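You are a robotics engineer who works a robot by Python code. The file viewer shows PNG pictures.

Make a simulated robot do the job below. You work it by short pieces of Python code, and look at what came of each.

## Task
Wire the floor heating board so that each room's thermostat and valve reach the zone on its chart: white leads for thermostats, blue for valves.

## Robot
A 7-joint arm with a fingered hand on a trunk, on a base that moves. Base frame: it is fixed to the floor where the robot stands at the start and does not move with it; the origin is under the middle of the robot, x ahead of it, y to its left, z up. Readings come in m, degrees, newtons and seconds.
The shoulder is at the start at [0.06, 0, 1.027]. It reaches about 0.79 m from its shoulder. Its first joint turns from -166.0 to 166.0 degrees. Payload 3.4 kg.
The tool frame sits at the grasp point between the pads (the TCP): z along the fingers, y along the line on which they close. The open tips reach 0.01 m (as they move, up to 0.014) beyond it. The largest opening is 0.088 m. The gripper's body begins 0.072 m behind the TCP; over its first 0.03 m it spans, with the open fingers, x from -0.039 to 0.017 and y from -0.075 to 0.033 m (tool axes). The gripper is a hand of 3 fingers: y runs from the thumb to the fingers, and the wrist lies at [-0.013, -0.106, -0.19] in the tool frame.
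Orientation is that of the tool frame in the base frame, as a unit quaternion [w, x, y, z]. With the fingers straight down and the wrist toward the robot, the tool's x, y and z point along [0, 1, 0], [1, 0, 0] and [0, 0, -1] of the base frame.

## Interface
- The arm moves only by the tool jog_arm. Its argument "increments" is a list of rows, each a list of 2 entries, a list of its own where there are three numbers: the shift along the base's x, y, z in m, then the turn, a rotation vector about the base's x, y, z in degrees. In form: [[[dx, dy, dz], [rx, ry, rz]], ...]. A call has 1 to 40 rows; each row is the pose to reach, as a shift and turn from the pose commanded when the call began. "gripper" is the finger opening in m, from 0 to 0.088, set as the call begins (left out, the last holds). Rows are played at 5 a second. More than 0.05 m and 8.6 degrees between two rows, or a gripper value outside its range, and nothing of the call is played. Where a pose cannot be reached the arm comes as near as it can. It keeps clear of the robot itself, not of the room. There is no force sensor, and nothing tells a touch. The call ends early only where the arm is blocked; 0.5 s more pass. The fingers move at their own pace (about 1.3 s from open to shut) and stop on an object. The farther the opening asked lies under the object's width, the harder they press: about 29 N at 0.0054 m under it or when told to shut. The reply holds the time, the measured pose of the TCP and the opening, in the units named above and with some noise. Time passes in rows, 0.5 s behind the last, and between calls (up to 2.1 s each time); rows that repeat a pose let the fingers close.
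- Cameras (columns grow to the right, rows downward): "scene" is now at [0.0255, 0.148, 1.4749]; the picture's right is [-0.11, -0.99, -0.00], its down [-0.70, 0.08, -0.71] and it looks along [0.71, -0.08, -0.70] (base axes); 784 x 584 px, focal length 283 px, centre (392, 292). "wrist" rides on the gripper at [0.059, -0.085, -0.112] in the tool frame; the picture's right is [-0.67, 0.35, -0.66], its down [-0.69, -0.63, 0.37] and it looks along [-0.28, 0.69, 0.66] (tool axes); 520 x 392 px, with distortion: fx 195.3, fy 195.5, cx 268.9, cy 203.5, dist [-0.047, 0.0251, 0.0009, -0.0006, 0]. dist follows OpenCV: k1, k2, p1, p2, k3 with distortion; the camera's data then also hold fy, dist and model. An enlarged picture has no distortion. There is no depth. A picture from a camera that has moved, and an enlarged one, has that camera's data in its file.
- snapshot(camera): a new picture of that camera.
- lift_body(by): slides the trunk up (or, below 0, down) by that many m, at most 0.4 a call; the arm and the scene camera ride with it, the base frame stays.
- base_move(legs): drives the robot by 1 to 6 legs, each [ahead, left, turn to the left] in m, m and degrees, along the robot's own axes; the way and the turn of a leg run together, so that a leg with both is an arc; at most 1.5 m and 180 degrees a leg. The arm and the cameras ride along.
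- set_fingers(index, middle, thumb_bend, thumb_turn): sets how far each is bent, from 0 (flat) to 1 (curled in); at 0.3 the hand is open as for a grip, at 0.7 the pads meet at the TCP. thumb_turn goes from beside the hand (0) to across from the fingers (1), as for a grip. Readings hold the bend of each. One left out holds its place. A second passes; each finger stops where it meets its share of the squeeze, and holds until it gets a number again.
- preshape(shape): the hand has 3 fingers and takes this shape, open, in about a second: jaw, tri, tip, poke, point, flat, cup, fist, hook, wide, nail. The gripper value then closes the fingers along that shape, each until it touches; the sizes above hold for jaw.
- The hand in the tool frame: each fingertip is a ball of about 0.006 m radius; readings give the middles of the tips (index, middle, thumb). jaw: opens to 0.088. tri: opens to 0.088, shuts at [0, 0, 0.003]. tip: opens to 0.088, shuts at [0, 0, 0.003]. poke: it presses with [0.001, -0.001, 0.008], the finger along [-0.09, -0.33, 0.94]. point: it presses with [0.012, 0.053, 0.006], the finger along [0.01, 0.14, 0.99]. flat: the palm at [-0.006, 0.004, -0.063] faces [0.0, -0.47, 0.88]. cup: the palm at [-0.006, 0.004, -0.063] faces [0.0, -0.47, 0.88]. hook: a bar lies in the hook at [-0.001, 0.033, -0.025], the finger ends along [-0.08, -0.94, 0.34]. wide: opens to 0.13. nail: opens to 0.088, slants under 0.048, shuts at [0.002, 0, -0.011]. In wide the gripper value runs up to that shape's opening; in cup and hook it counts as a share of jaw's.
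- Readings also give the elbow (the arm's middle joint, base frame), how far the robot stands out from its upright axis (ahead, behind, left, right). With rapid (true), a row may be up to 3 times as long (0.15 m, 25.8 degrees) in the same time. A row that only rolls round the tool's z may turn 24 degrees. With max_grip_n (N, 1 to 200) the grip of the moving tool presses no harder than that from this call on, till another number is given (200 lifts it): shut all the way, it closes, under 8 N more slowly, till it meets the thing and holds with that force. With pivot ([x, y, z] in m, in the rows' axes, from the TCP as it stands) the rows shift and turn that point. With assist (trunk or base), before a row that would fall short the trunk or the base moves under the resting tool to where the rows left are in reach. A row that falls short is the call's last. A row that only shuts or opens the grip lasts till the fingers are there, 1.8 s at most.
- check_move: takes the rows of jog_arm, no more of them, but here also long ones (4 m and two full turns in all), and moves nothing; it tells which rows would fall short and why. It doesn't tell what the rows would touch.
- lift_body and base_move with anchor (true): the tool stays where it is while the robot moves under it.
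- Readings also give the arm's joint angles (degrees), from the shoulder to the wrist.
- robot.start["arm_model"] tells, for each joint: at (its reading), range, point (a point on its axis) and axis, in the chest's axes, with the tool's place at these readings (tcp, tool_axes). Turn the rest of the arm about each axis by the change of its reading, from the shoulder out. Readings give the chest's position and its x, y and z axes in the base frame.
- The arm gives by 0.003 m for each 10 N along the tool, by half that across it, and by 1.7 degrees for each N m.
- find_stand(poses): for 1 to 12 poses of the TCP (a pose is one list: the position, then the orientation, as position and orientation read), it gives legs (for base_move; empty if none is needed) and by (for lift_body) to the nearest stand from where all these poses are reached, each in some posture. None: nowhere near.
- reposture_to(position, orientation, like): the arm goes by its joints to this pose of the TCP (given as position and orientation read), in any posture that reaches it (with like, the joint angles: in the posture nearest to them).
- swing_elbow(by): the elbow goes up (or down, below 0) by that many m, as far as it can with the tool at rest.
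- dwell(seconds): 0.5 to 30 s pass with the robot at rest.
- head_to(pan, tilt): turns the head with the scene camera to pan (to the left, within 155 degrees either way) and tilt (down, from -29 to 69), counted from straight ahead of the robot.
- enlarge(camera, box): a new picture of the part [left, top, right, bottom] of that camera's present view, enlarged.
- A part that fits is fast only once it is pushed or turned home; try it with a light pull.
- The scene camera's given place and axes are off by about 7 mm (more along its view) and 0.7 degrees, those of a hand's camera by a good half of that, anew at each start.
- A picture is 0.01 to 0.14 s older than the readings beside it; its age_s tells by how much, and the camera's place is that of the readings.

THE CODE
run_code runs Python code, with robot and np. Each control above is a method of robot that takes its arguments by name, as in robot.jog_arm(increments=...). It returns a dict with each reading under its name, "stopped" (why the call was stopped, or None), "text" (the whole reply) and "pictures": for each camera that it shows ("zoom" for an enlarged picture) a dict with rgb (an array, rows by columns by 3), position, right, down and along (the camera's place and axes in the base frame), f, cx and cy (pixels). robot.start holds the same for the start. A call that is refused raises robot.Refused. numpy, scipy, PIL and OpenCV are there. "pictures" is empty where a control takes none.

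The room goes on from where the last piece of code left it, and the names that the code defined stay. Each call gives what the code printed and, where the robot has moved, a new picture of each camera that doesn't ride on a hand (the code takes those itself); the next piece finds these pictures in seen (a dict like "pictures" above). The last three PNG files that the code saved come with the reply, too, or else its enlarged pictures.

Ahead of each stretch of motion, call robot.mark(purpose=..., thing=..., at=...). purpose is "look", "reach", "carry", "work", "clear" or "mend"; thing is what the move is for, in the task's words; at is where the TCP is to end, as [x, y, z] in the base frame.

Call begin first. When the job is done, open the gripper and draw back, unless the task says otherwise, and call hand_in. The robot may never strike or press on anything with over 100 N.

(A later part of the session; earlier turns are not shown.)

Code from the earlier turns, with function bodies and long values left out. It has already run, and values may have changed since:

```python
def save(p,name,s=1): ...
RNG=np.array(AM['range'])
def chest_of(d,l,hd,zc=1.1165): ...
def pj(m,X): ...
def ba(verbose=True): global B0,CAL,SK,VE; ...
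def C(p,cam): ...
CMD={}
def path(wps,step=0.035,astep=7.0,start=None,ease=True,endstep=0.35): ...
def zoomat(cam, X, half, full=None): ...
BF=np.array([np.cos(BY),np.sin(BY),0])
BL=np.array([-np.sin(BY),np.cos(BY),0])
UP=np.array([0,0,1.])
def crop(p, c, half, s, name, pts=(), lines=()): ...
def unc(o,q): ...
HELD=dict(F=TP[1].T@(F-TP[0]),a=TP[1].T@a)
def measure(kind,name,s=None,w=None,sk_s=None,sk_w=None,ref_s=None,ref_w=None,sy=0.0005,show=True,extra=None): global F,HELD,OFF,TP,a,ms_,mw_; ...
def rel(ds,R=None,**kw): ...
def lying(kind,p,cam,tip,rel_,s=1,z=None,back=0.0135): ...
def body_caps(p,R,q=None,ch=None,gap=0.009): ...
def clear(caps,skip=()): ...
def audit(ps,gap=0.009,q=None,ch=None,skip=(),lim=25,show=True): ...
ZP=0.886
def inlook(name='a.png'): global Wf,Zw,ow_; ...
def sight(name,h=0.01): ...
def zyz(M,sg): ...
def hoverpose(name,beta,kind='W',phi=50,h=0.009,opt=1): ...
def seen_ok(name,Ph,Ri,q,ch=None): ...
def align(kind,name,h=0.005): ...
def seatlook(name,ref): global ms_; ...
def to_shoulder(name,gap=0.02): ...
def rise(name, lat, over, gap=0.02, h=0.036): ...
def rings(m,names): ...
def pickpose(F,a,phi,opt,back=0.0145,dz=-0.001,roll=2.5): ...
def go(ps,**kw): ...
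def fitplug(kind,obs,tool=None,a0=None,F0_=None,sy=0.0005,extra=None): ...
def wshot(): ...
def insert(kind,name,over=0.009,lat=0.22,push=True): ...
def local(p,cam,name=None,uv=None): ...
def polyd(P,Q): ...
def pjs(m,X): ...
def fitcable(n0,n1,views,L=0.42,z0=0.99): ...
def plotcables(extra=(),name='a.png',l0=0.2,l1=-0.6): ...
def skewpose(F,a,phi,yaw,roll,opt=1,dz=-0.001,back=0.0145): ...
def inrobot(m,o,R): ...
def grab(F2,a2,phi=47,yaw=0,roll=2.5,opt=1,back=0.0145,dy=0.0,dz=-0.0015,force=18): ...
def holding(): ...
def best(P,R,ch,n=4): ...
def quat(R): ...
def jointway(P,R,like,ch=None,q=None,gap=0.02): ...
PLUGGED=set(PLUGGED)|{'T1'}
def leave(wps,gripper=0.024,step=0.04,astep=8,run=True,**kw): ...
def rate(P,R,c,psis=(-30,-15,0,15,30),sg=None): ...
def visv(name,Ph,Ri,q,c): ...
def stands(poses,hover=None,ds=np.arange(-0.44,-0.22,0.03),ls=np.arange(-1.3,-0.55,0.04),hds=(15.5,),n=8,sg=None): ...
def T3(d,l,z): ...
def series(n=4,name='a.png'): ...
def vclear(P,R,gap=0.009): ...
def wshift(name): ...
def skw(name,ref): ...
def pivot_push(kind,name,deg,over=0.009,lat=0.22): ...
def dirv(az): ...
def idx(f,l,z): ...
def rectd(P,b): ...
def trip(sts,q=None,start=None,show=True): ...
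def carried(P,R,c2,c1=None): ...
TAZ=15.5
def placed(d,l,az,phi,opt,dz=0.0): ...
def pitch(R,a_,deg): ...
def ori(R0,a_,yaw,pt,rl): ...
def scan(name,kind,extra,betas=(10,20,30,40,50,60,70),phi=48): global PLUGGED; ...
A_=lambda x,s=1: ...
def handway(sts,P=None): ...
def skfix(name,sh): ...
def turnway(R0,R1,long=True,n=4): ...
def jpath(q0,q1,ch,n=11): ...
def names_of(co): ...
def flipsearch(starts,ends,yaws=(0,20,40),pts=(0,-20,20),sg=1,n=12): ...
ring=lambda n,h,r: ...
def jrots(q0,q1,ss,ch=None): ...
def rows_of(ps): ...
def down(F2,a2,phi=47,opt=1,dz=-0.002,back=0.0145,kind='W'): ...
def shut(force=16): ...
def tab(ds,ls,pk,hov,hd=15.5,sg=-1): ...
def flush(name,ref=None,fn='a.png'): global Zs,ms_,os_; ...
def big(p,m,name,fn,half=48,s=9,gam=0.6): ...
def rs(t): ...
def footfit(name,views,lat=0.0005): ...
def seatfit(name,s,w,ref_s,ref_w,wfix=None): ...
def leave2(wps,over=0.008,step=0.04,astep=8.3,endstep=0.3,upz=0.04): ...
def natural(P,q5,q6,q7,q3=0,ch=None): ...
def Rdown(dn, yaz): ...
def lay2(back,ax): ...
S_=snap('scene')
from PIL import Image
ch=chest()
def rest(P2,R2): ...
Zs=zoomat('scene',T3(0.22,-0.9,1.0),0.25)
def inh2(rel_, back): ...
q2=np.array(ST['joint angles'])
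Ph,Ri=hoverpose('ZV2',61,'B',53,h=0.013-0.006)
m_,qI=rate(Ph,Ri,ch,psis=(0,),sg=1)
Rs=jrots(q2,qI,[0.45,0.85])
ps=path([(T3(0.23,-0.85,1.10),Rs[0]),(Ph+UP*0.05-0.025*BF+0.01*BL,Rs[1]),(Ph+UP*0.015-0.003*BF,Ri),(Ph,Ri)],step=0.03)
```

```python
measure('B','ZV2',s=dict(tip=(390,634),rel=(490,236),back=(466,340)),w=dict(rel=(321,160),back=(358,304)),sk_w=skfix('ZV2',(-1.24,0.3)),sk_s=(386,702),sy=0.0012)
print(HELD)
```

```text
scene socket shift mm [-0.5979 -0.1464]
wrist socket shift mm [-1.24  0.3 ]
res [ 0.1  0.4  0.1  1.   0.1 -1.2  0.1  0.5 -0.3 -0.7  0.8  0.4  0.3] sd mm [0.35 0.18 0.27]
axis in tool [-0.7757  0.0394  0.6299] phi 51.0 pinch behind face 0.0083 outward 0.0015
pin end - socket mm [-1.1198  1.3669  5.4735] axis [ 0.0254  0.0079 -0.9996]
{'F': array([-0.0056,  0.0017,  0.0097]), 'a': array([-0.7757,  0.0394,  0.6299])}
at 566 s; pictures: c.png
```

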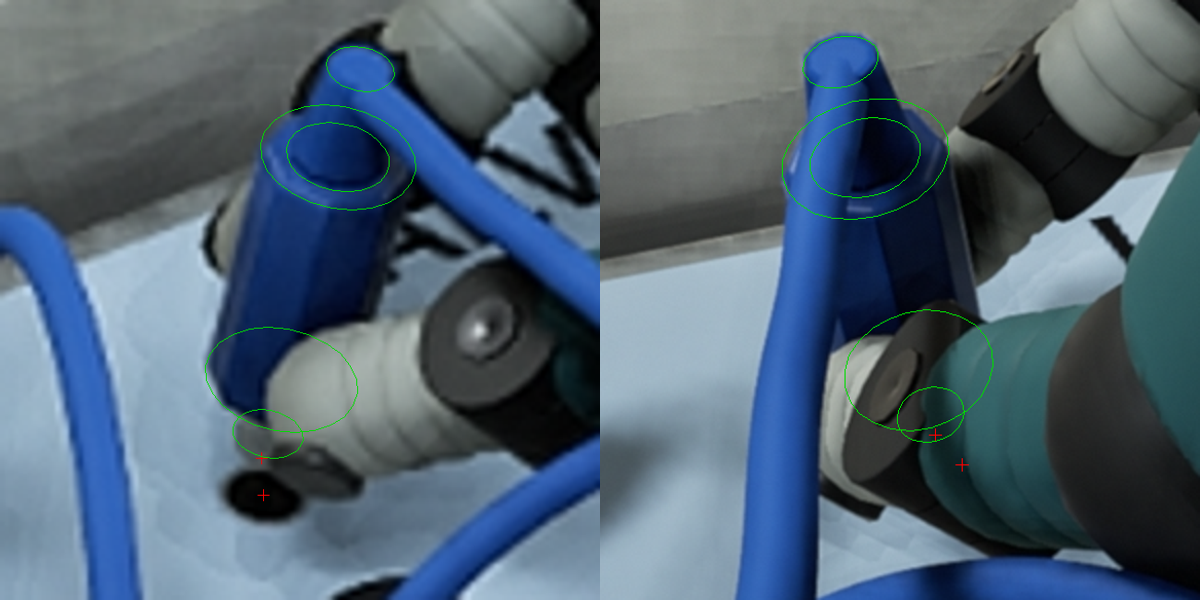

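```python
ok=insert('B','ZV2',over=0.009,lat=0.12);print(ok)
seatlook('ZV2','ZV5')
```

```text
t 567.1 rows 5 stop None pos [ 0.7985 -0.3016  0.947 ] err mm [0.2 0.8 2.1] deg 0.3 gap 0.0053 q [55.5, 72.1, 23.1, 46.2, 44.0, 57.5, -36.5]
entered: moved [ 2.1 -1.1 -9.5] asked [  1.1198  -1.3669 -10.4735]
t 568.6 rows 6 stop None pos [ 0.7975 -0.3021  0.938 ] err mm [-0.8 -0.8  6.6] deg 0.5 gap 0.0036 q [55.4, 73.7, 23.2, 44.9, 44.1, 57.4, -37.2]
pushed: moved [-1.  -0.5 -9. ] asked [  0.039    1.0793 -13.5   ] [[0.0003, 0.0081, 0.0032], [-0.0073, -0.0023, -0.0485], [0.0005, -0.0076, 0.0019]]
True
scene SOCKET NOT FOUND
at 569 s; pictures: scene, b.png, a.png
```

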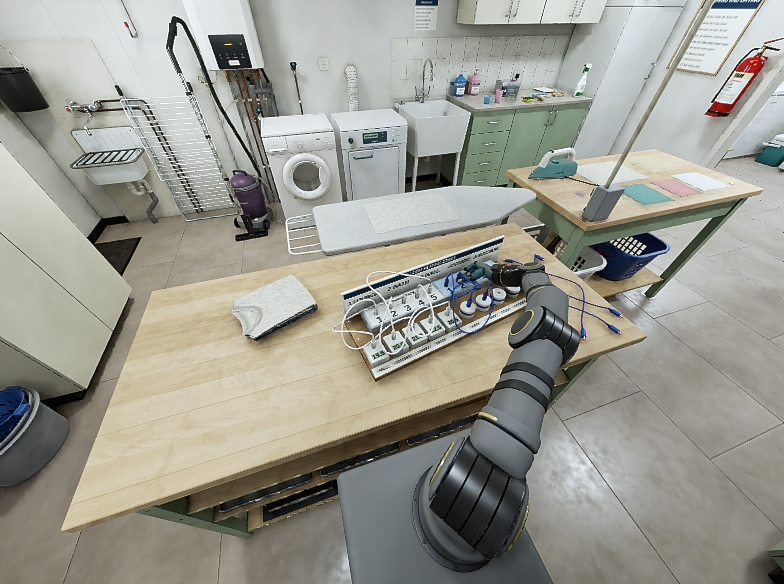

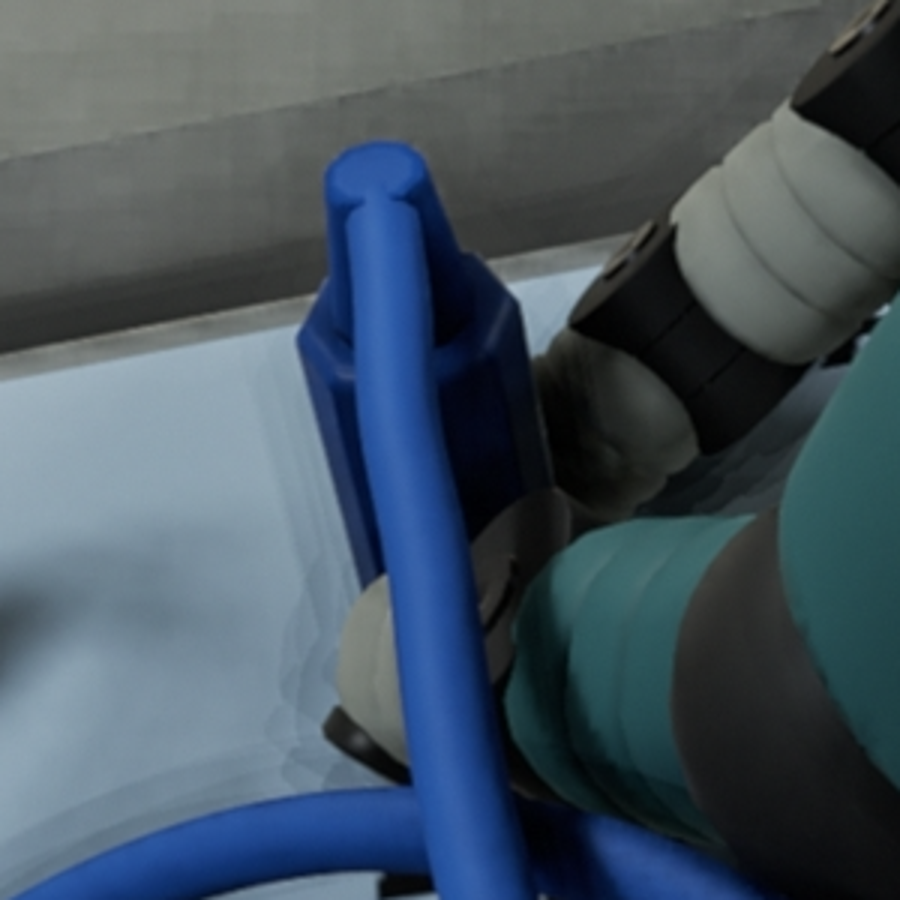

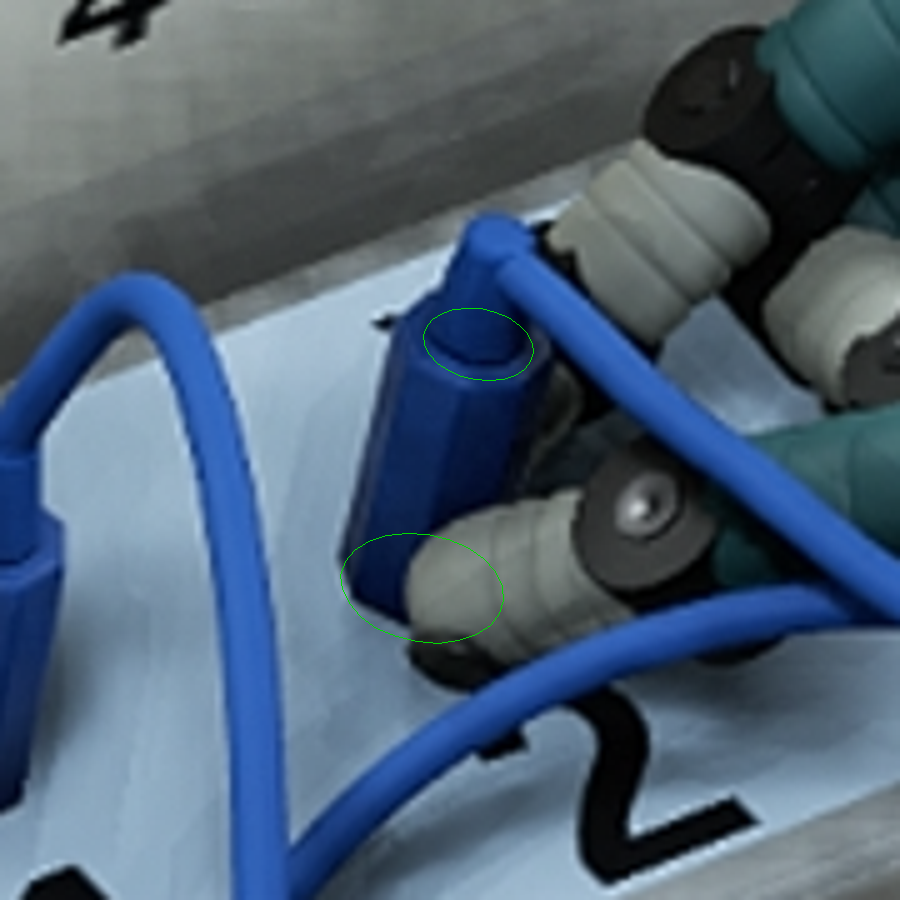

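```python
def sshift(Z,name,sh):
    m=C(Z,'scene');m['position']=m['position']-m['right']*sh[0]*1e-3-m['down']*sh[1]*1e-3;return m
ms_=sshift(Zs,'ZV2',(-0.6,-0.146))
tt=np.linspace(0,2*np.pi,25);ring_=lambda n,h,r:[pj(ms_,SK[n]+[r*np.cos(x),r*np.sin(x),h]) for x in tt]
os_,im=crop(Zs,pj(ms_,SK['ZV2']+UP*0.004),45,10,'a.png')
im=Image.fromarray(np.clip((np.array(im)/255.)**0.6*255,0,255).astype(np.uint8));im.save('b.png')
crop(Zs,pj(ms_,SK['ZV2']+UP*0.004),45,10,'a.png',lines=[ring_('ZV2',0,0.0065)]);
```

```text
at 569 s; pictures: b.png, a.png
```

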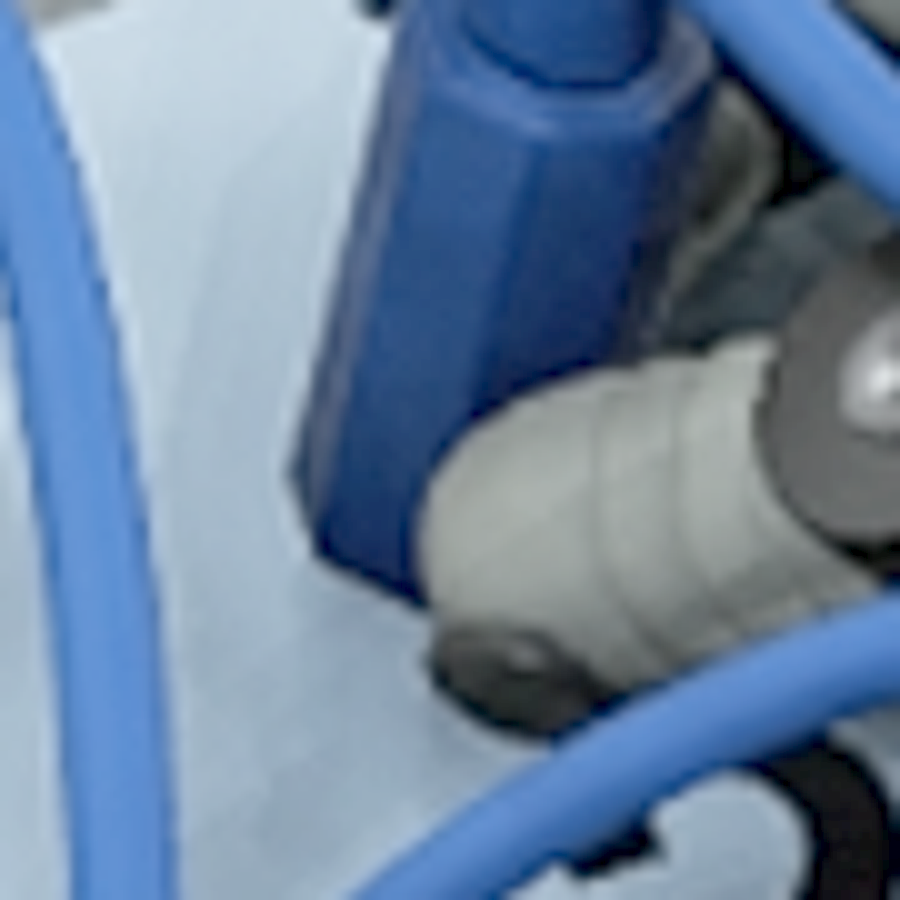

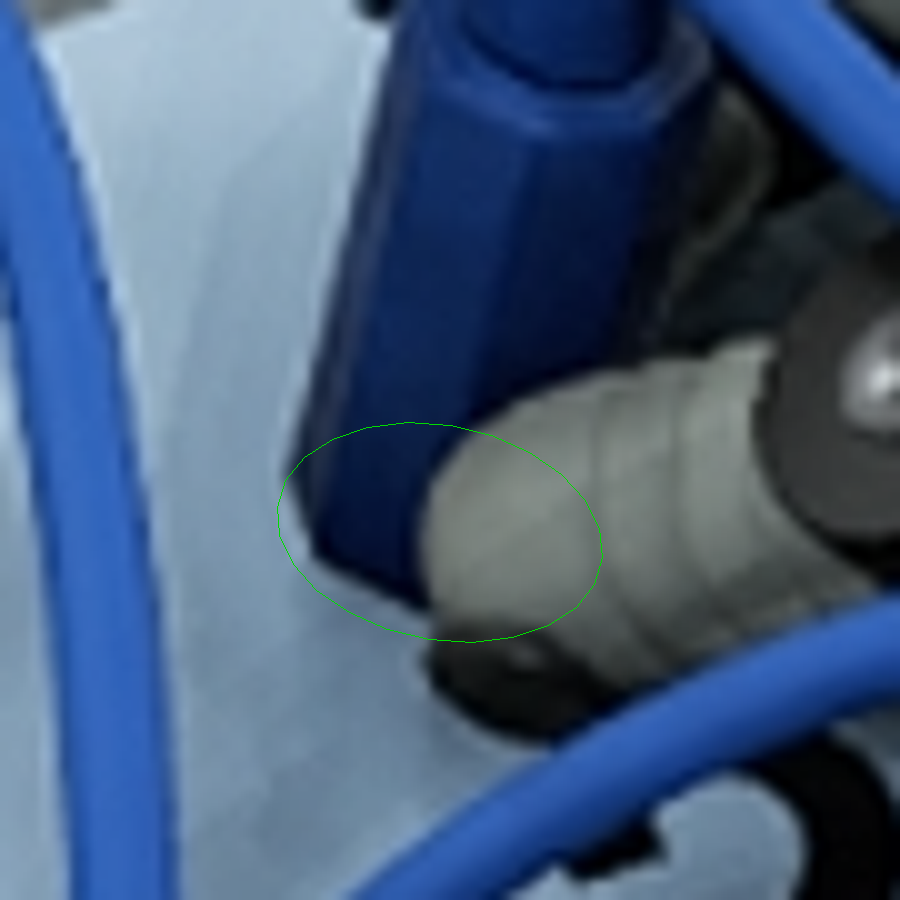

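```python
footfit('ZV2',[(ms_,os_,[(287,475),(317,556),(428,610)])],0.0003)
Z1=zoomat('scene',SK['ZV1']+UP*0.01-BL*0.02,0.07);ms_=sshift(Z1,'ZV1',(-0.6,-0.146))
o1,im=crop(Z1,pj(ms_,SK['ZV1']+UP*0.004),45,10,'a.png',lines=[ring_('ZV1',0,0.0065)]);m1=ms_
o2,im=crop(Z1,pj(ms_,SK['ZV2']+UP*0.004),45,10,'b.png',lines=[ring_('ZV2',0,0.0065)])
```

```text
ZV2 foot mm 1.52 lateral [-0.02 -0.06] [-0.1 -0.2 -0.3 -0.5  0.4  0.3 -0.2  0.2]
at 569 s; pictures: a.png, b.png
```

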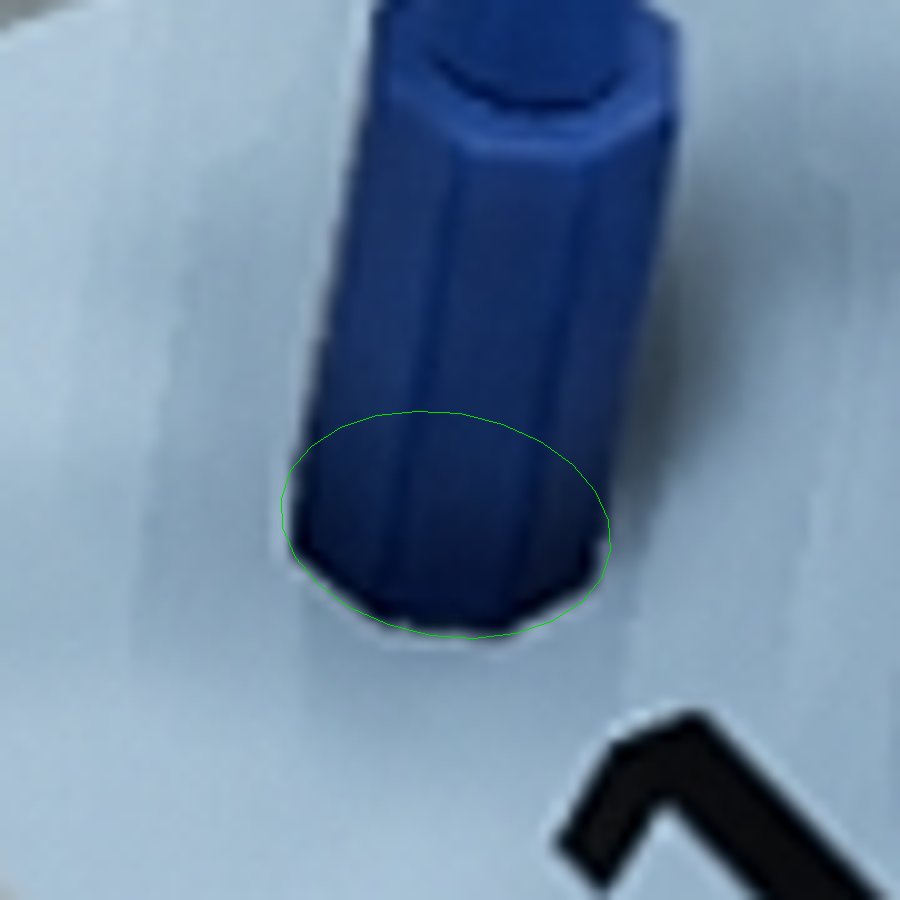

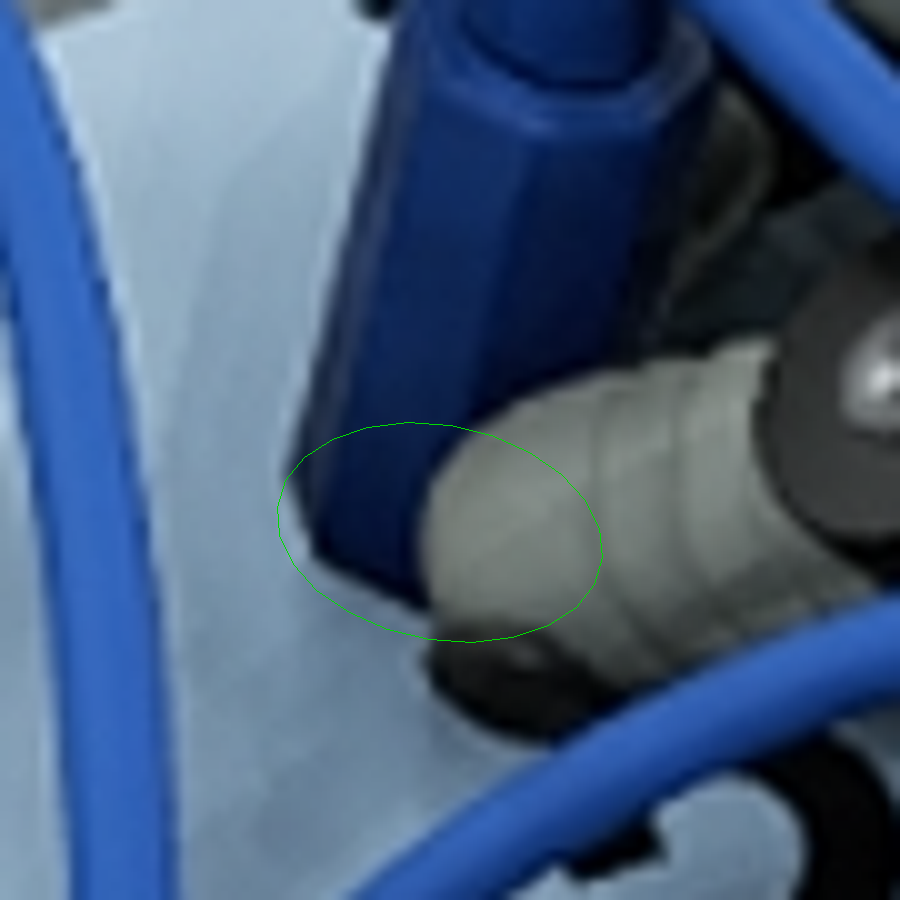

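```python
zh=CMD['R'][:,2]*[1,1,0];zh/=np.linalg.norm(zh);print(CMD['p'])
dz=0.9475-CMD['p'][2]
robot.mark(purpose='mend',thing='blue bath valve lead in zone 2 valve socket',at=(CMD['p']+UP*dz).tolist())
rel([UP*0.004,UP*0.007,UP*0.008,UP*0.012,UP*dz+zh*0.0005],gripper=0.022)
Z1=zoomat('scene',SK['ZV1']+UP*0.01-BL*0.02,0.07);ms_=sshift(Z1,'ZV1',(-0.6,-0.146))
o2,im=crop(Z1,pj(ms_,SK['ZV2']+UP*0.004),45,10,'b.png',lines=[ring_('ZV2',0,0.0065)])
crop(Z1,pj(ms_,SK['ZV2']+UP*0.015),90,5,'c.png',lines=[ring_('ZV2',0,0.0065),ring_('ZV2',0.0263,0.0043)])
inlook()
```

```text
[ 0.7983 -0.3013  0.9314]
t 570.3 rows 5 stop None pos [ 0.799  -0.2992  0.9485] err mm [0.7 1.6 1. ] deg 0.4 gap 0.0249 q [55.5, 71.5, 23.2, 47.1, 44.0, 57.1, -36.5]
at 570 s; pictures: scene, b.png, c.png, a.png
```

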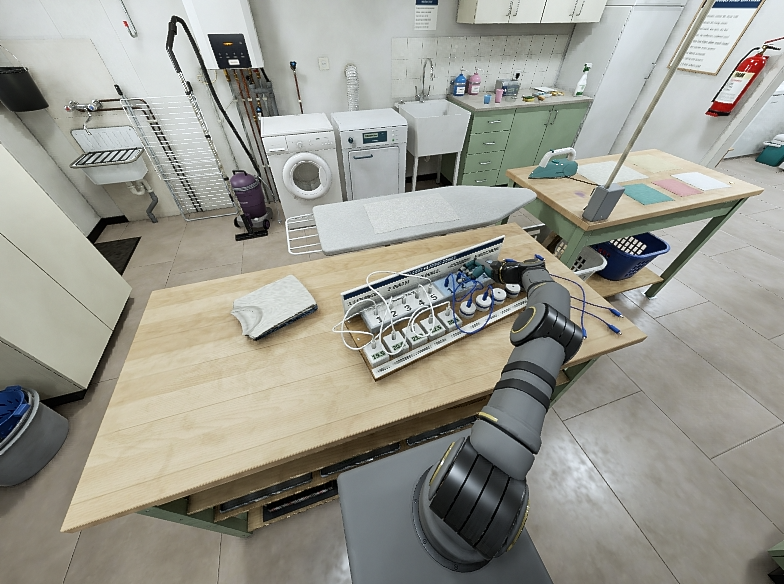

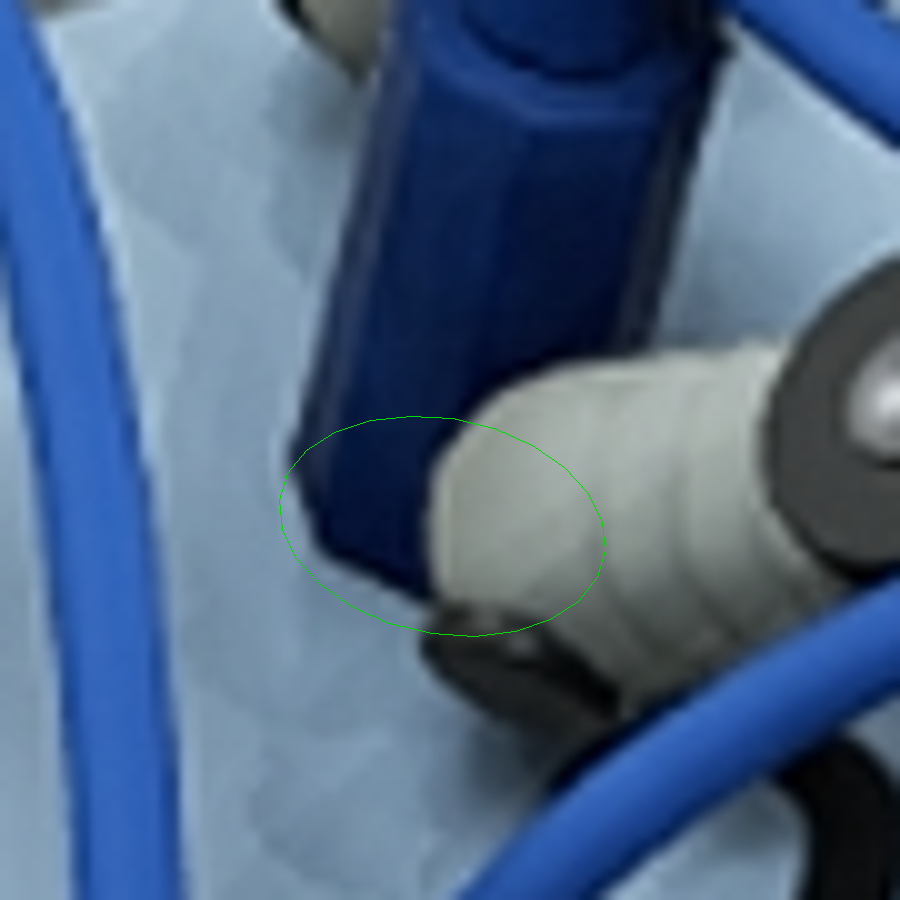

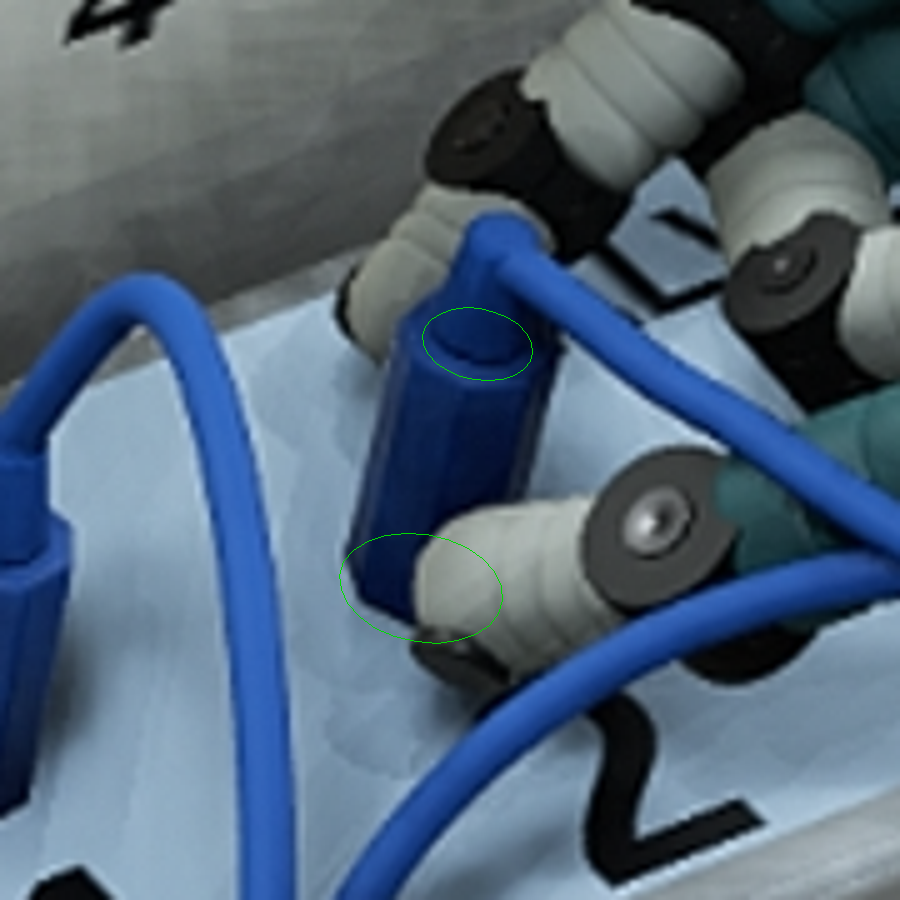

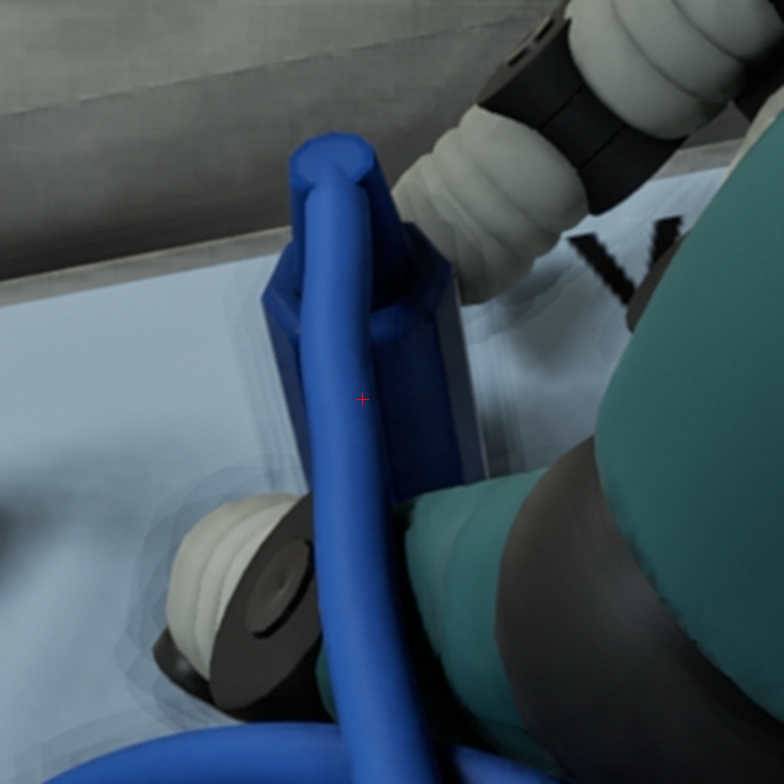

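```python
robot.mark(purpose='work',thing='blue bath valve lead into zone 2 valve socket',at=(CMD['p']-UP*0.0105).tolist())
r=rel([(0,0,0)]*3+[-UP*0.002,-UP*0.005+zh*0.0002,-UP*0.008+zh*0.0005,-UP*0.0105+zh*0.0008,-UP*0.0105+zh*0.0008],gripper=0.0,max_grip_n=200);holding()
Z1=zoomat('scene',SK['ZV1']+UP*0.01-BL*0.02,0.07);ms_=sshift(Z1,'ZV1',(-0.6,-0.146))
o2,im=crop(Z1,pj(ms_,SK['ZV2']+UP*0.004),45,10,'b.png',lines=[ring_('ZV2',0,0.0065)])
crop(Z1,pj(ms_,SK['ZV2']+UP*0.015),90,5,'c.png',lines=[ring_('ZV2',0,0.0065),ring_('ZV2',0.0263,0.0043)])
inlook()
```

```text
t 573.1 rows 8 stop None pos [ 0.7979 -0.2993  0.9447] err mm [-0.5  0.7  7.7] deg 0.5 gap 0.0071 q [55.4, 72.5, 23.4, 46.2, 44.2, 57.1, -37.0]
tips apart 0.0176 [0.0019 0.0086 0.0031] [ 0.0005 -0.009   0.0023]
at 573 s; pictures: scene, b.png, c.png, a.png
```

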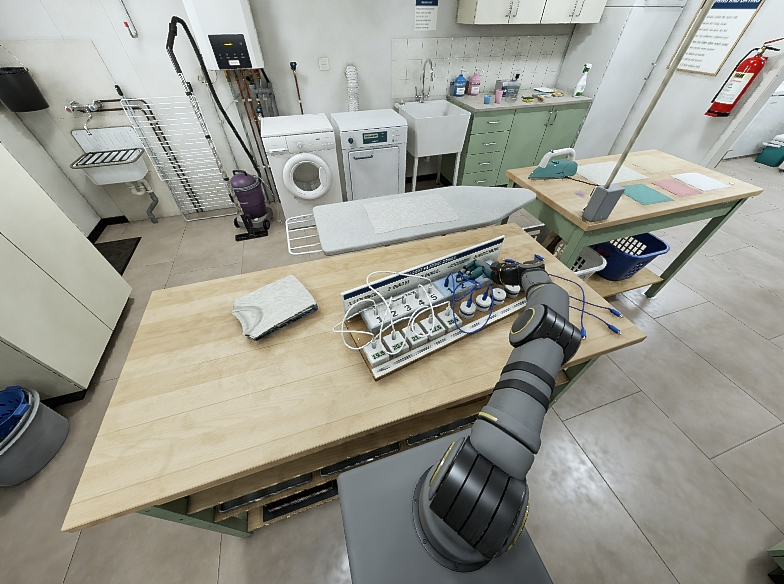

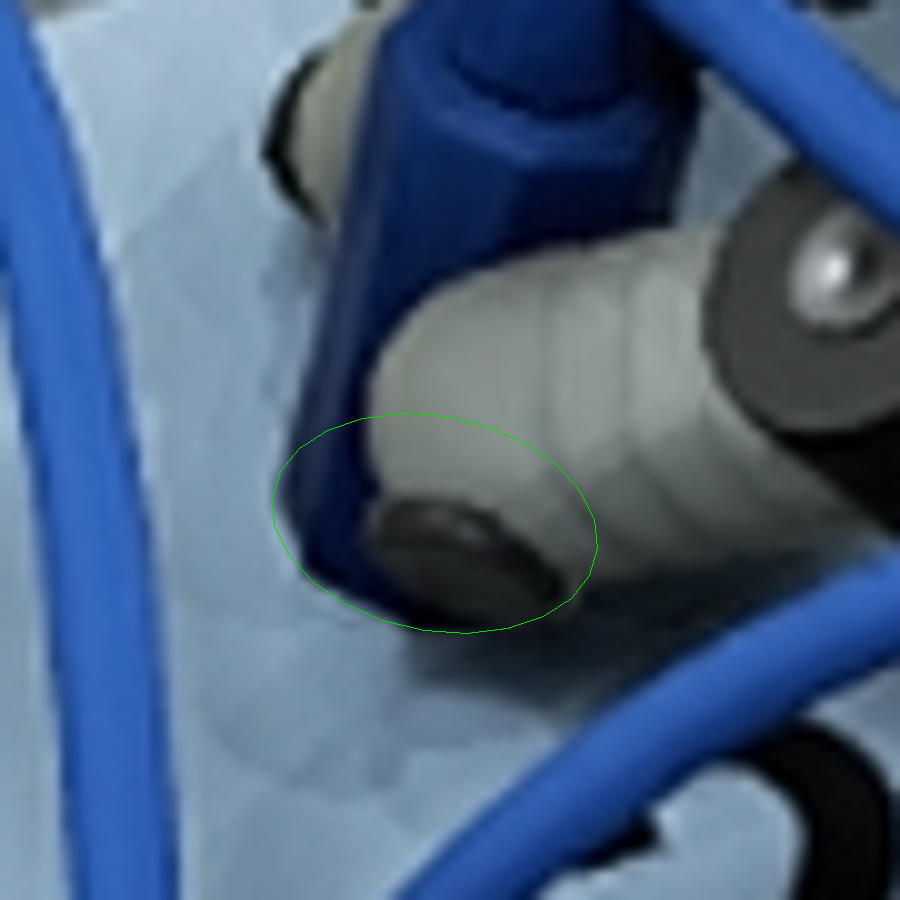

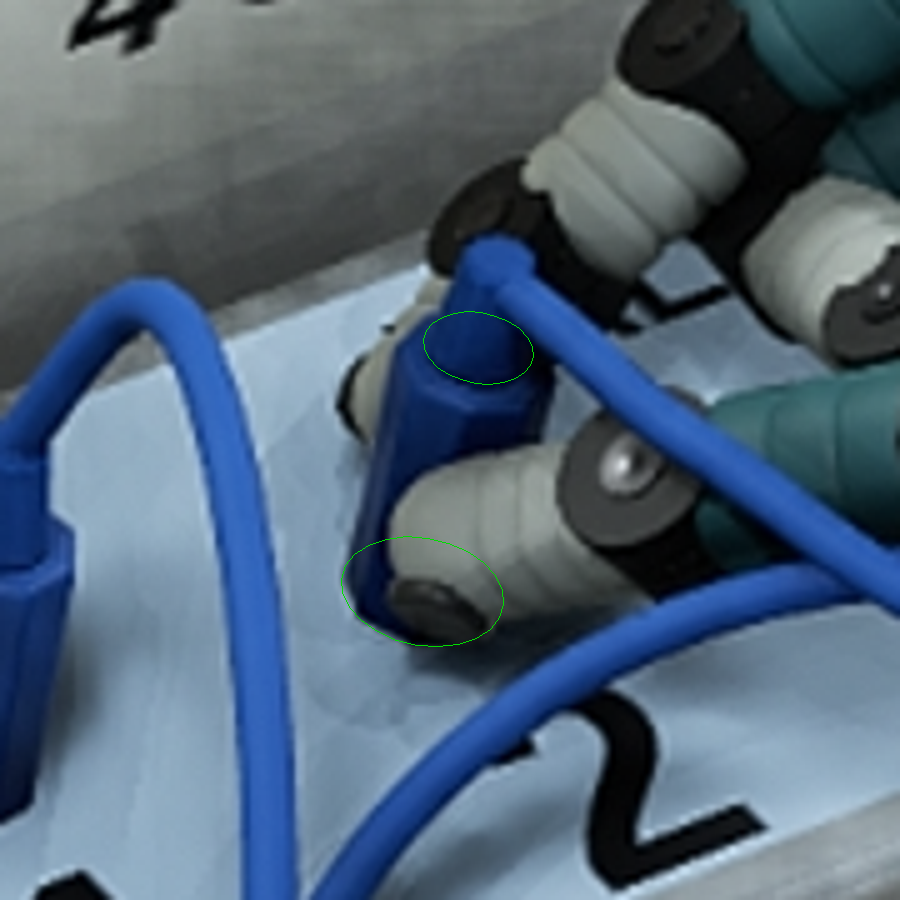

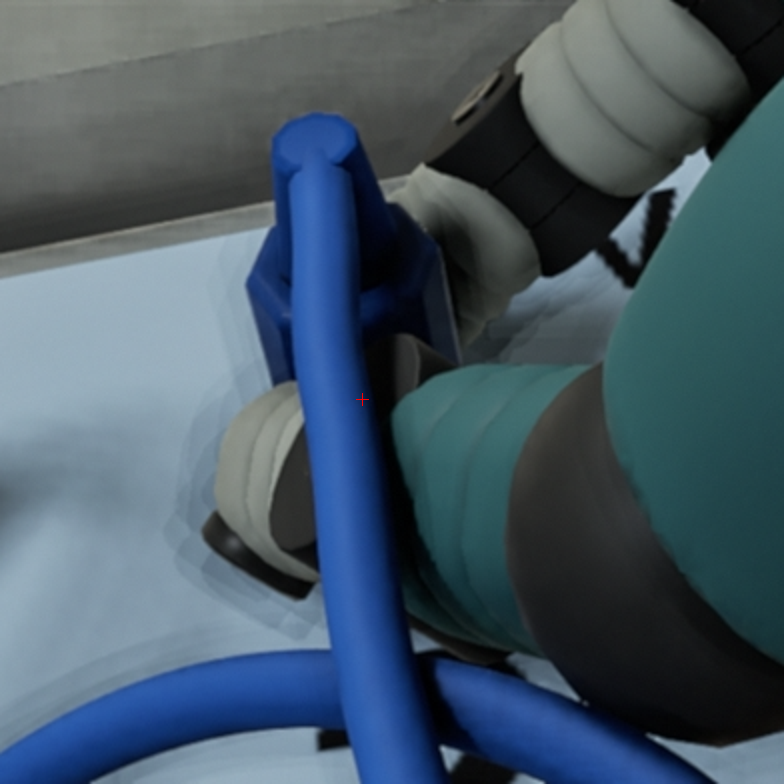

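```python
PLUGGED=set(PLUGGED)|{'ZV2'};old=set(PLUGGED)
o_,im=crop(S_,(565,295),70,7,'a.png');print(o_)
Z2=zoomat('scene',T3(0.12,-1.3,ZP),0.2);save(Z2,'b.png')
print(RNG)
```

```text
(495, 225, 7)
[[-164.  164.]
 [ -84.  118.]
 [-147.  147.]
 [   2.  147.]
 [-164.  164.]
 [-115.  115.]
 [-172.  172.]]
at 573 s; pictures: a.png, b.png
```

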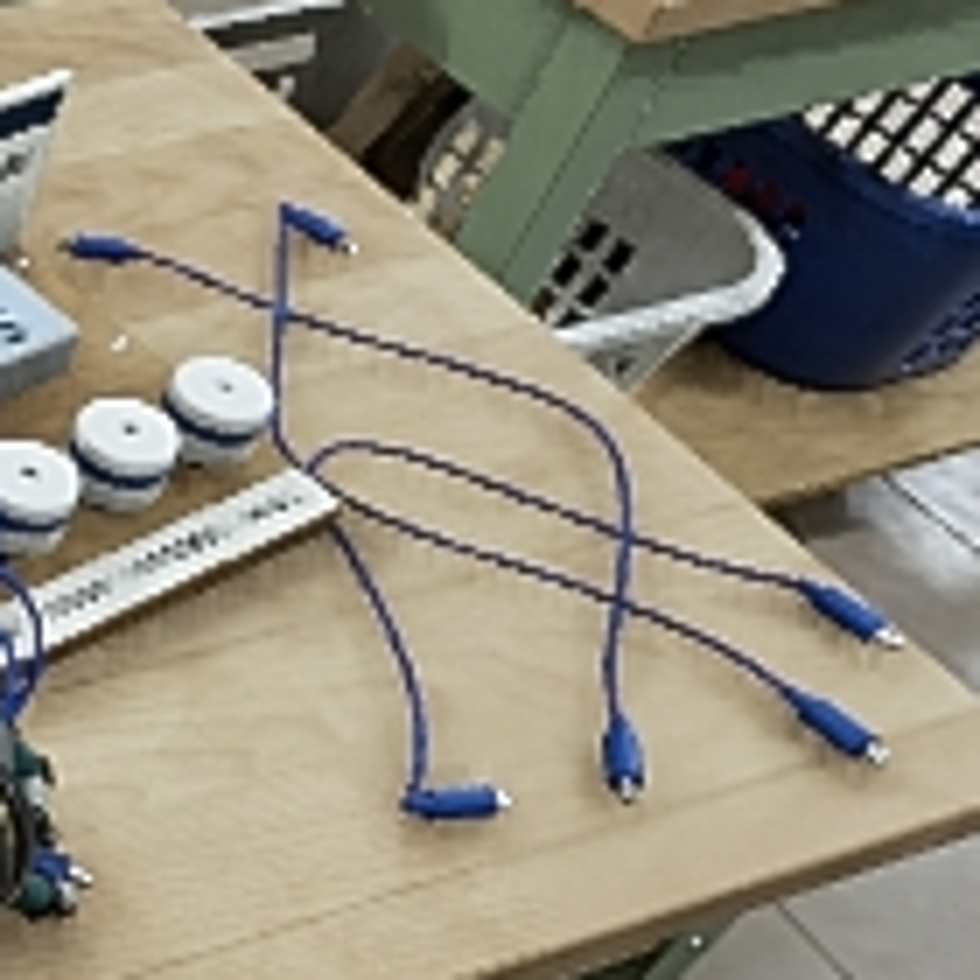

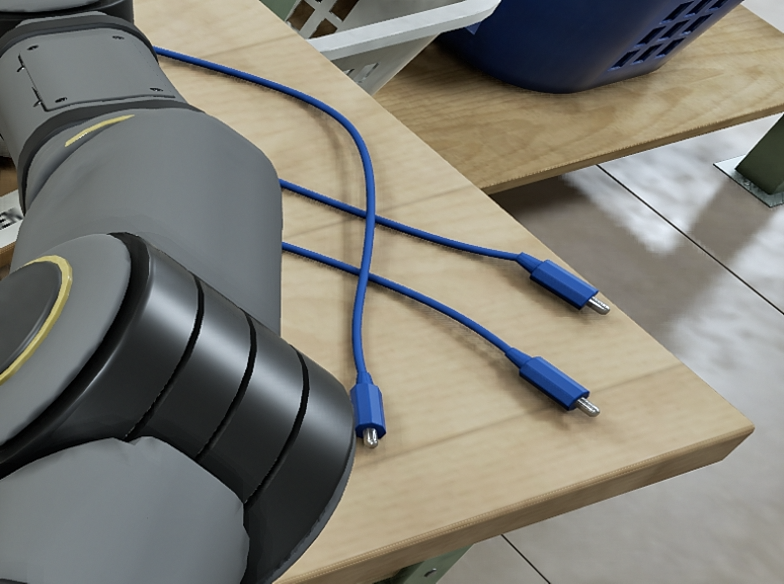

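```python
LP={}
for k,(pic,tp,rl,conv) in dict(B5f=(Z2,(370,441),(363,375),0),B4f=(Z2,(593,411),(508,351),0),B3r=(Z2,(603,309),(521,258),0),B3l=(S_,(505,799),(406,803),1),B5r=(S_,(60,245),(145,254),1),B4r=(S_,(349,246),(285,208),1)).items():
    if conv: tp=unc(o_,tp);rl=unc(o_,rl)
    print(k,end=' ');F_,a_,az=lying('B',pic,'scene',tp,rl);LP[k]=(F_,a_);print('   table az %.0f'%((az-TAZ)%360))
pk=[pickpose(*LP[k],48,1,back=0.015) for k in LP]
for k,(P,R) in zip(LP,pk): print(k,{n:v for n,v in clear(body_caps(P,R,gap=0.022)).items() if v[0]<30})
for d in(-0.26,-0.34):
  for l in(-0.68,-0.76,-0.84,-0.92,-1.0,-1.08,-1.2):
    c=chest_of(d,l,15.5,1.1067)
    print(d,l,' '.join('%s %d/%d'%(k,rate(P,R,c,sg=1)[0],rate(P,R,c,sg=-1)[0]) for k,(P,R) in zip(LP,pk)))
```

```text
B5f len 0.0418 (model 0.0425) az 156.6 face [ 0.6015 -0.6294  0.886 ] table [ 0.0543 -1.2236]
   table az 141
B4f len 0.0421 (model 0.0425) az -151.7 face [ 0.6149 -0.7398  0.886 ] table [ 0.0376 -1.3336]
   table az 193
B3r len 0.0412 (model 0.0425) az -148.2 face [ 0.6762 -0.7832  0.886 ] table [ 0.085  -1.3918]
   table az 196
B3l len 0.0413 (model 0.0425) az -89.1 face [ 0.5948 -0.5704  0.886 ] table [ 0.0636 -1.1649]
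   table az 255
B5r len 0.0438 (model 0.0425) az 78.3 face [ 0.9536 -0.5142  0.886 ] table [ 0.4243 -1.2071]
   table az 63
B4r len 0.0398 (model 0.0425) az -147.6 face [ 0.9539 -0.6591  0.886 ] table [ 0.3858 -1.3467]
   table az 197
B5f {'valves': (27.7, 'cam'), 'table': (-1.2, 'tip')}
B4f {'table': (-1.2, 'tip')}
B3r {'table': (-1.2, 'tip')}
B3l {'table': (-1.2, 'tip')}
B5r {'table': (-1.2, 'tip')}
B4r {'sign': (29.8, 'wrist'), 'table': (-1.2, 'tip')}
-0.26 -0.68 B5f -99/-99 B4f -99/-99 B3r -99/-99 B3l 2/36 B5r -99/-99 B4r -99/-99
-0.26 -0.76 B5f -99/-99 B4f 39/39 B3r -99/-99 B3l -1/19 B5r -99/-99 B4r -99/-99
-0.26 -0.84 B5f -99/-99 B4f 59/56 B3r 35/35 B3l 3/6 B5r -99/-99 B4r -99/-99
-0.26 -0.92 B5f 18/16 B4f 54/54 B3r 57/54 B3l -99/-99 B5r -99/-99 B4r -99/-99
-0.26 -1.0 B5f 22/14 B4f 41/41 B3r 56/55 B3l -99/-99 B5r -99/-99 B4r -99/-99
-0.26 -1.08 B5f 23/15 B4f 32/32 B3r 47/47 B3l -99/-99 B5r -99/-99 B4r -99/-99
-0.26 -1.2 B5f 23/10 B4f 27/27 B3r 38/38 B3l 10/10 B5r -99/-99 B4r -99/-99
-0.34 -0.68 B5f -99/-99 B4f -99/-99 B3r -99/-99 B3l 13/49 B5r -99/-99 B4r -99/-99
-0.34 -0.76 B5f -99/-99 B4f -99/-99 B3r -99/-99 B3l 12/33 B5r -99/-99 B4r -99/-99
-0.34 -0.84 B5f -99/-99 B4f 40/40 B3r -99/-99 B3l 18/21 B5r -99/-99 B4r -99/-99
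-0.34 -0.92 B5f -99/-99 B4f 53/48 B3r 26/26 B3l 13/13 B5r -99/-99 B4r -99/-99
-0.34 -1.0 B5f 3/3 B4f 53/47 B3r 49/46 B3l 10/10 B5r -99/-99 B4r -99/-99
-0.34 -1.08 B5f 8/6 B4f 49/42 B3r 50/44 B3l 12/12 B5r -99/-99 B4r -99/-99
-0.34 -1.2 B5f 9/3 B4f 44/32 B3r 46/37 B3l 24/24 B5r -99/-99 B4r -99/-99
at 573 s; pictures: none, as the robot has not moved
```

```python
for nm,ex in(('ZV3',[]),('V5',['ZV3']),('ZV4',['ZV3','V5']),('V3',['ZV3','V5','ZV4']),('ZV5',['ZV3','V5','ZV4','V3']),('V4',['ZV3','V5','ZV4','V3','ZV5'])):
    scan(nm,'B',ex,(20,30,40,50,60,70),48)
for sg in(1,-1):
    print('sg',sg);tab([-0.26],[-0.68,-0.76,-0.84,-0.92,-1.0],[],[('ZV3',(40,50,60)),('V5',(20,40,60)),('V3',(20,40,60))],sg=sg)
```

```text
ZV3 20 {'plugV2': (1.4, 'flange')}
ZV3 30 {'plugV2': (12.2, 'flange')}
ZV3 40 {}
ZV3 50 {}
ZV3 60 {}
ZV3 70 {'sign': (13.0, 'finger')}
V5 20 {'valves': (5.7, 'tip')}
V5 30 {'valves': (5.7, 'tip')}
V5 40 {'valves': (5.7, 'tip')}
V5 50 {'valves': (5.7, 'tip')}
V5 60 {'valves': (5.7, 'tip')}
V5 70 {'valves': (5.7, 'tip')}
ZV4 20 {}
ZV4 30 {}
ZV4 40 {}
ZV4 50 {}
ZV4 60 {}
ZV4 70 {'sign': (13.1, 'finger'), 'plugV5': (12.0, 'flange')}
V3 20 {'valves': (5.7, 'tip')}
V3 30 {'valves': (5.7, 'tip')}
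V3 40 {'valves': (5.7, 'tip')}
V3 50 {'valves': (5.7, 'tip')}
V3 60 {'valves': (5.7, 'tip')}
V3 70 {'valves': (5.7, 'tip')}
ZV5 20 {}
ZV5 30 {}
ZV5 40 {'plugV5': (6.6, 'flange')}
ZV5 50 {'plugV5': (-0.5, 'flange')}
ZV5 60 {'plugV5': (1.0, 'flange')}
ZV5 70 {'sign': (13.1, 'finger'), 'plugV5': (10.4, 'flange')}
V4 20 {'valves': (5.7, 'tip'), 'plugV5': (9.2, 'finger')}
V4 30 {'valves': (5.7, 'tip'), 'plugV5': (7.0, 'mid')}
V4 40 {'valves': (5.7, 'tip'), 'plugV5': (3.4, 'mid')}
V4 50 {'valves': (5.7, 'tip'), 'plugV5': (-2.9, 'mid')}
V4 60 {'valves': (5.7, 'tip'), 'plugV5': (-7.3, 'mid')}
V4 70 {'valves': (5.7, 'tip'), 'plugV5': (-6.2, 'mid')}
sg 1
-0.26 -0.68 [] ZV3 40:59/6/43 50:44/6/55 60:- | V5 20:47/7/40 40:- 60:- | V3 20:52/6/33 40:62/6/52 60:37/8/75
-0.26 -0.76 [] ZV3 40:61/6/36 50:65/6/46 60:58/6/56 | V5 20:66/7/33 40:53/7/54 60:- | V3 20:34/4/31 40:49/5/46 60:56/6/50
-0.26 -0.84 [] ZV3 40:47/5/31 50:55/5/39 60:65/5/48 | V5 20:46/5/30 40:63/6/47 60:50/7/62 | V3 20:20/-3/31 40:32/4/41 60:50/5/56
-0.26 -0.92 [] ZV3 40:35/3/28 50:43/4/34 60:51/4/42 | V5 20:30/2/29 40:44/4/42 60:61/6/50 | V3 20:8/-29/36 40:19/3/38 60:34/3/50
-0.26 -1.0 [] ZV3 40:19/-32/39 50:36/3/29 60:43/4/35 | V5 20:16/-27/35 40:29/4/38 60:45/4/52 | V3 20:2/-6/36 40:11/0/35 60:23/2/44
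sg -1
-0.26 -0.68 [] ZV3 40:34/6/-43 50:28/6/-55 60:- | V5 20:21/7/-40 40:- 60:- | V3 20:52/6/-33 40:43/6/-52 60:34/8/-75
-0.26 -0.76 [] ZV3 40:48/6/-36 50:42/6/-46 60:37/6/-56 | V5 20:43/7/-33 40:32/7/-54 60:- | V3 20:34/4/-31 40:49/5/-46 60:48/6/-64
-0.26 -0.84 [] ZV3 40:47/5/-31 50:53/5/-39 60:47/5/-48 | V5 20:46/5/-30 40:47/6/-47 60:39/7/-67 | V3 20:20/-3/-31 40:32/4/-41 60:50/5/-56
-0.26 -0.92 [] ZV3 40:37/3/-28 50:43/4/-34 60:51/4/-42 | V5 20:30/2/-29 40:44/4/-42 60:50/6/-59 | V3 20:10/-17/-31 40:19/3/-38 60:34/3/-50
-0.26 -1.0 [] ZV3 40:32/-7/-25 50:36/3/-29 60:43/4/-35 | V5 20:19/-12/-29 40:29/4/-38 60:45/4/-52 | V3 20:5/-6/-32 40:11/0/-35 60:23/2/-44
at 573 s; pictures: none, as the robot has not moved
```

```python
F5,a5=LP['B5f']
for d,l in((-0.245,-0.92),(-0.245,-0.98),(-0.245,-1.04),(-0.245,-1.12)):
    c=chest_of(d,l,15.5,1.1067)
    for phi in(46,52):
        P,R=pickpose(F5,a5,phi,1,back=0.015)
        print(d,l,phi,[(round(m),psi,np.round(q).astype(int).tolist()) for m,psi,q in best(P,R,c,3)],'| up',np.round(rate(P,R,c,psis=(0,),sg=1)[1]) if rate(P,R,c,psis=(0,),sg=1)[1] is not None else None)
```

```text
-0.245 -0.92 46 [(24, np.int64(-40), [13, 72, -42, 63, -3, 91, 71]), (24, np.int64(-50), [9, 76, -51, 63, 6, 91, 66]), (23, np.int64(-30), [18, 69, -32, 63, -12, 92, 76])] | up [ 36.  64.   0.  63. -37.  98.  89.]
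-0.245 -0.92 52 [(31, np.int64(-40), [10, 68, -43, 71, -2, 84, 74]), (31, np.int64(-50), [6, 73, -53, 71, 7, 84, 69]), (31, np.int64(-30), [15, 64, -33, 71, -11, 84, 80])] | up [ 36.  59.   0.  71. -37.  91.  94.]
-0.245 -0.98 46 [(27, np.int64(-40), [2, 67, -44, 77, 0, 88, 75]), (26, np.int64(-30), [8, 63, -34, 77, -8, 89, 81]), (26, np.int64(-50), [-3, 72, -53, 77, 8, 89, 69])] | up [ 30.  57.   0.  77. -33.  95.  96.]
-0.245 -0.98 52 [(33, np.int64(-40), [-1, 63, -45, 84, 1, 82, 78]), (33, np.int64(-30), [5, 59, -35, 84, -8, 82, 84]), (33, np.int64(-50), [-6, 69, -54, 84, 10, 82, 72])] | up [ 30.  52.   0.  84. -33.  89. 101.]
-0.245 -1.04 46 [(27, np.int64(-30), [-2, 59, -35, 87, -4, 88, 85]), (27, np.int64(-40), [-8, 64, -45, 87, 4, 88, 78]), (27, np.int64(-20), [6, 55, -24, 87, -12, 88, 91])] | up [ 24.  52.   0.  87. -27.  93. 103.]
-0.245 -1.04 52 [(33, np.int64(-30), [-5, 55, -37, 92, -4, 82, 88]), (33, np.int64(-40), [-12, 60, -47, 92, 5, 82, 82]), (32, np.int64(-20), [3, 51, -26, 92, -12, 83, 95])] | up [ 23.  48.   0.  92. -28.  87. 107.]
-0.245 -1.12 46 [(27, np.int64(-30), [-15, 56, -37, 95, 3, 88, 90]), (26, np.int64(-20), [-6, 51, -25, 95, -5, 89, 97]), (26, np.int64(-40), [-22, 61, -46, 95, 10, 89, 83])] | up [ 14.  48.   0.  95. -20.  91. 110.]
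-0.245 -1.12 52 [(32, np.int64(-30), [-18, 52, -39, 100, 3, 83, 94]), (32, np.int64(-20), [-9, 48, -27, 100, -5, 83, 101]), (31, np.int64(-40), [-26, 58, -49, 100, 11, 84, 87])] | up [ 13.  44.   0. 100. -21.  86. 115.]
at 573 s; pictures: none, as the robot has not moved
```

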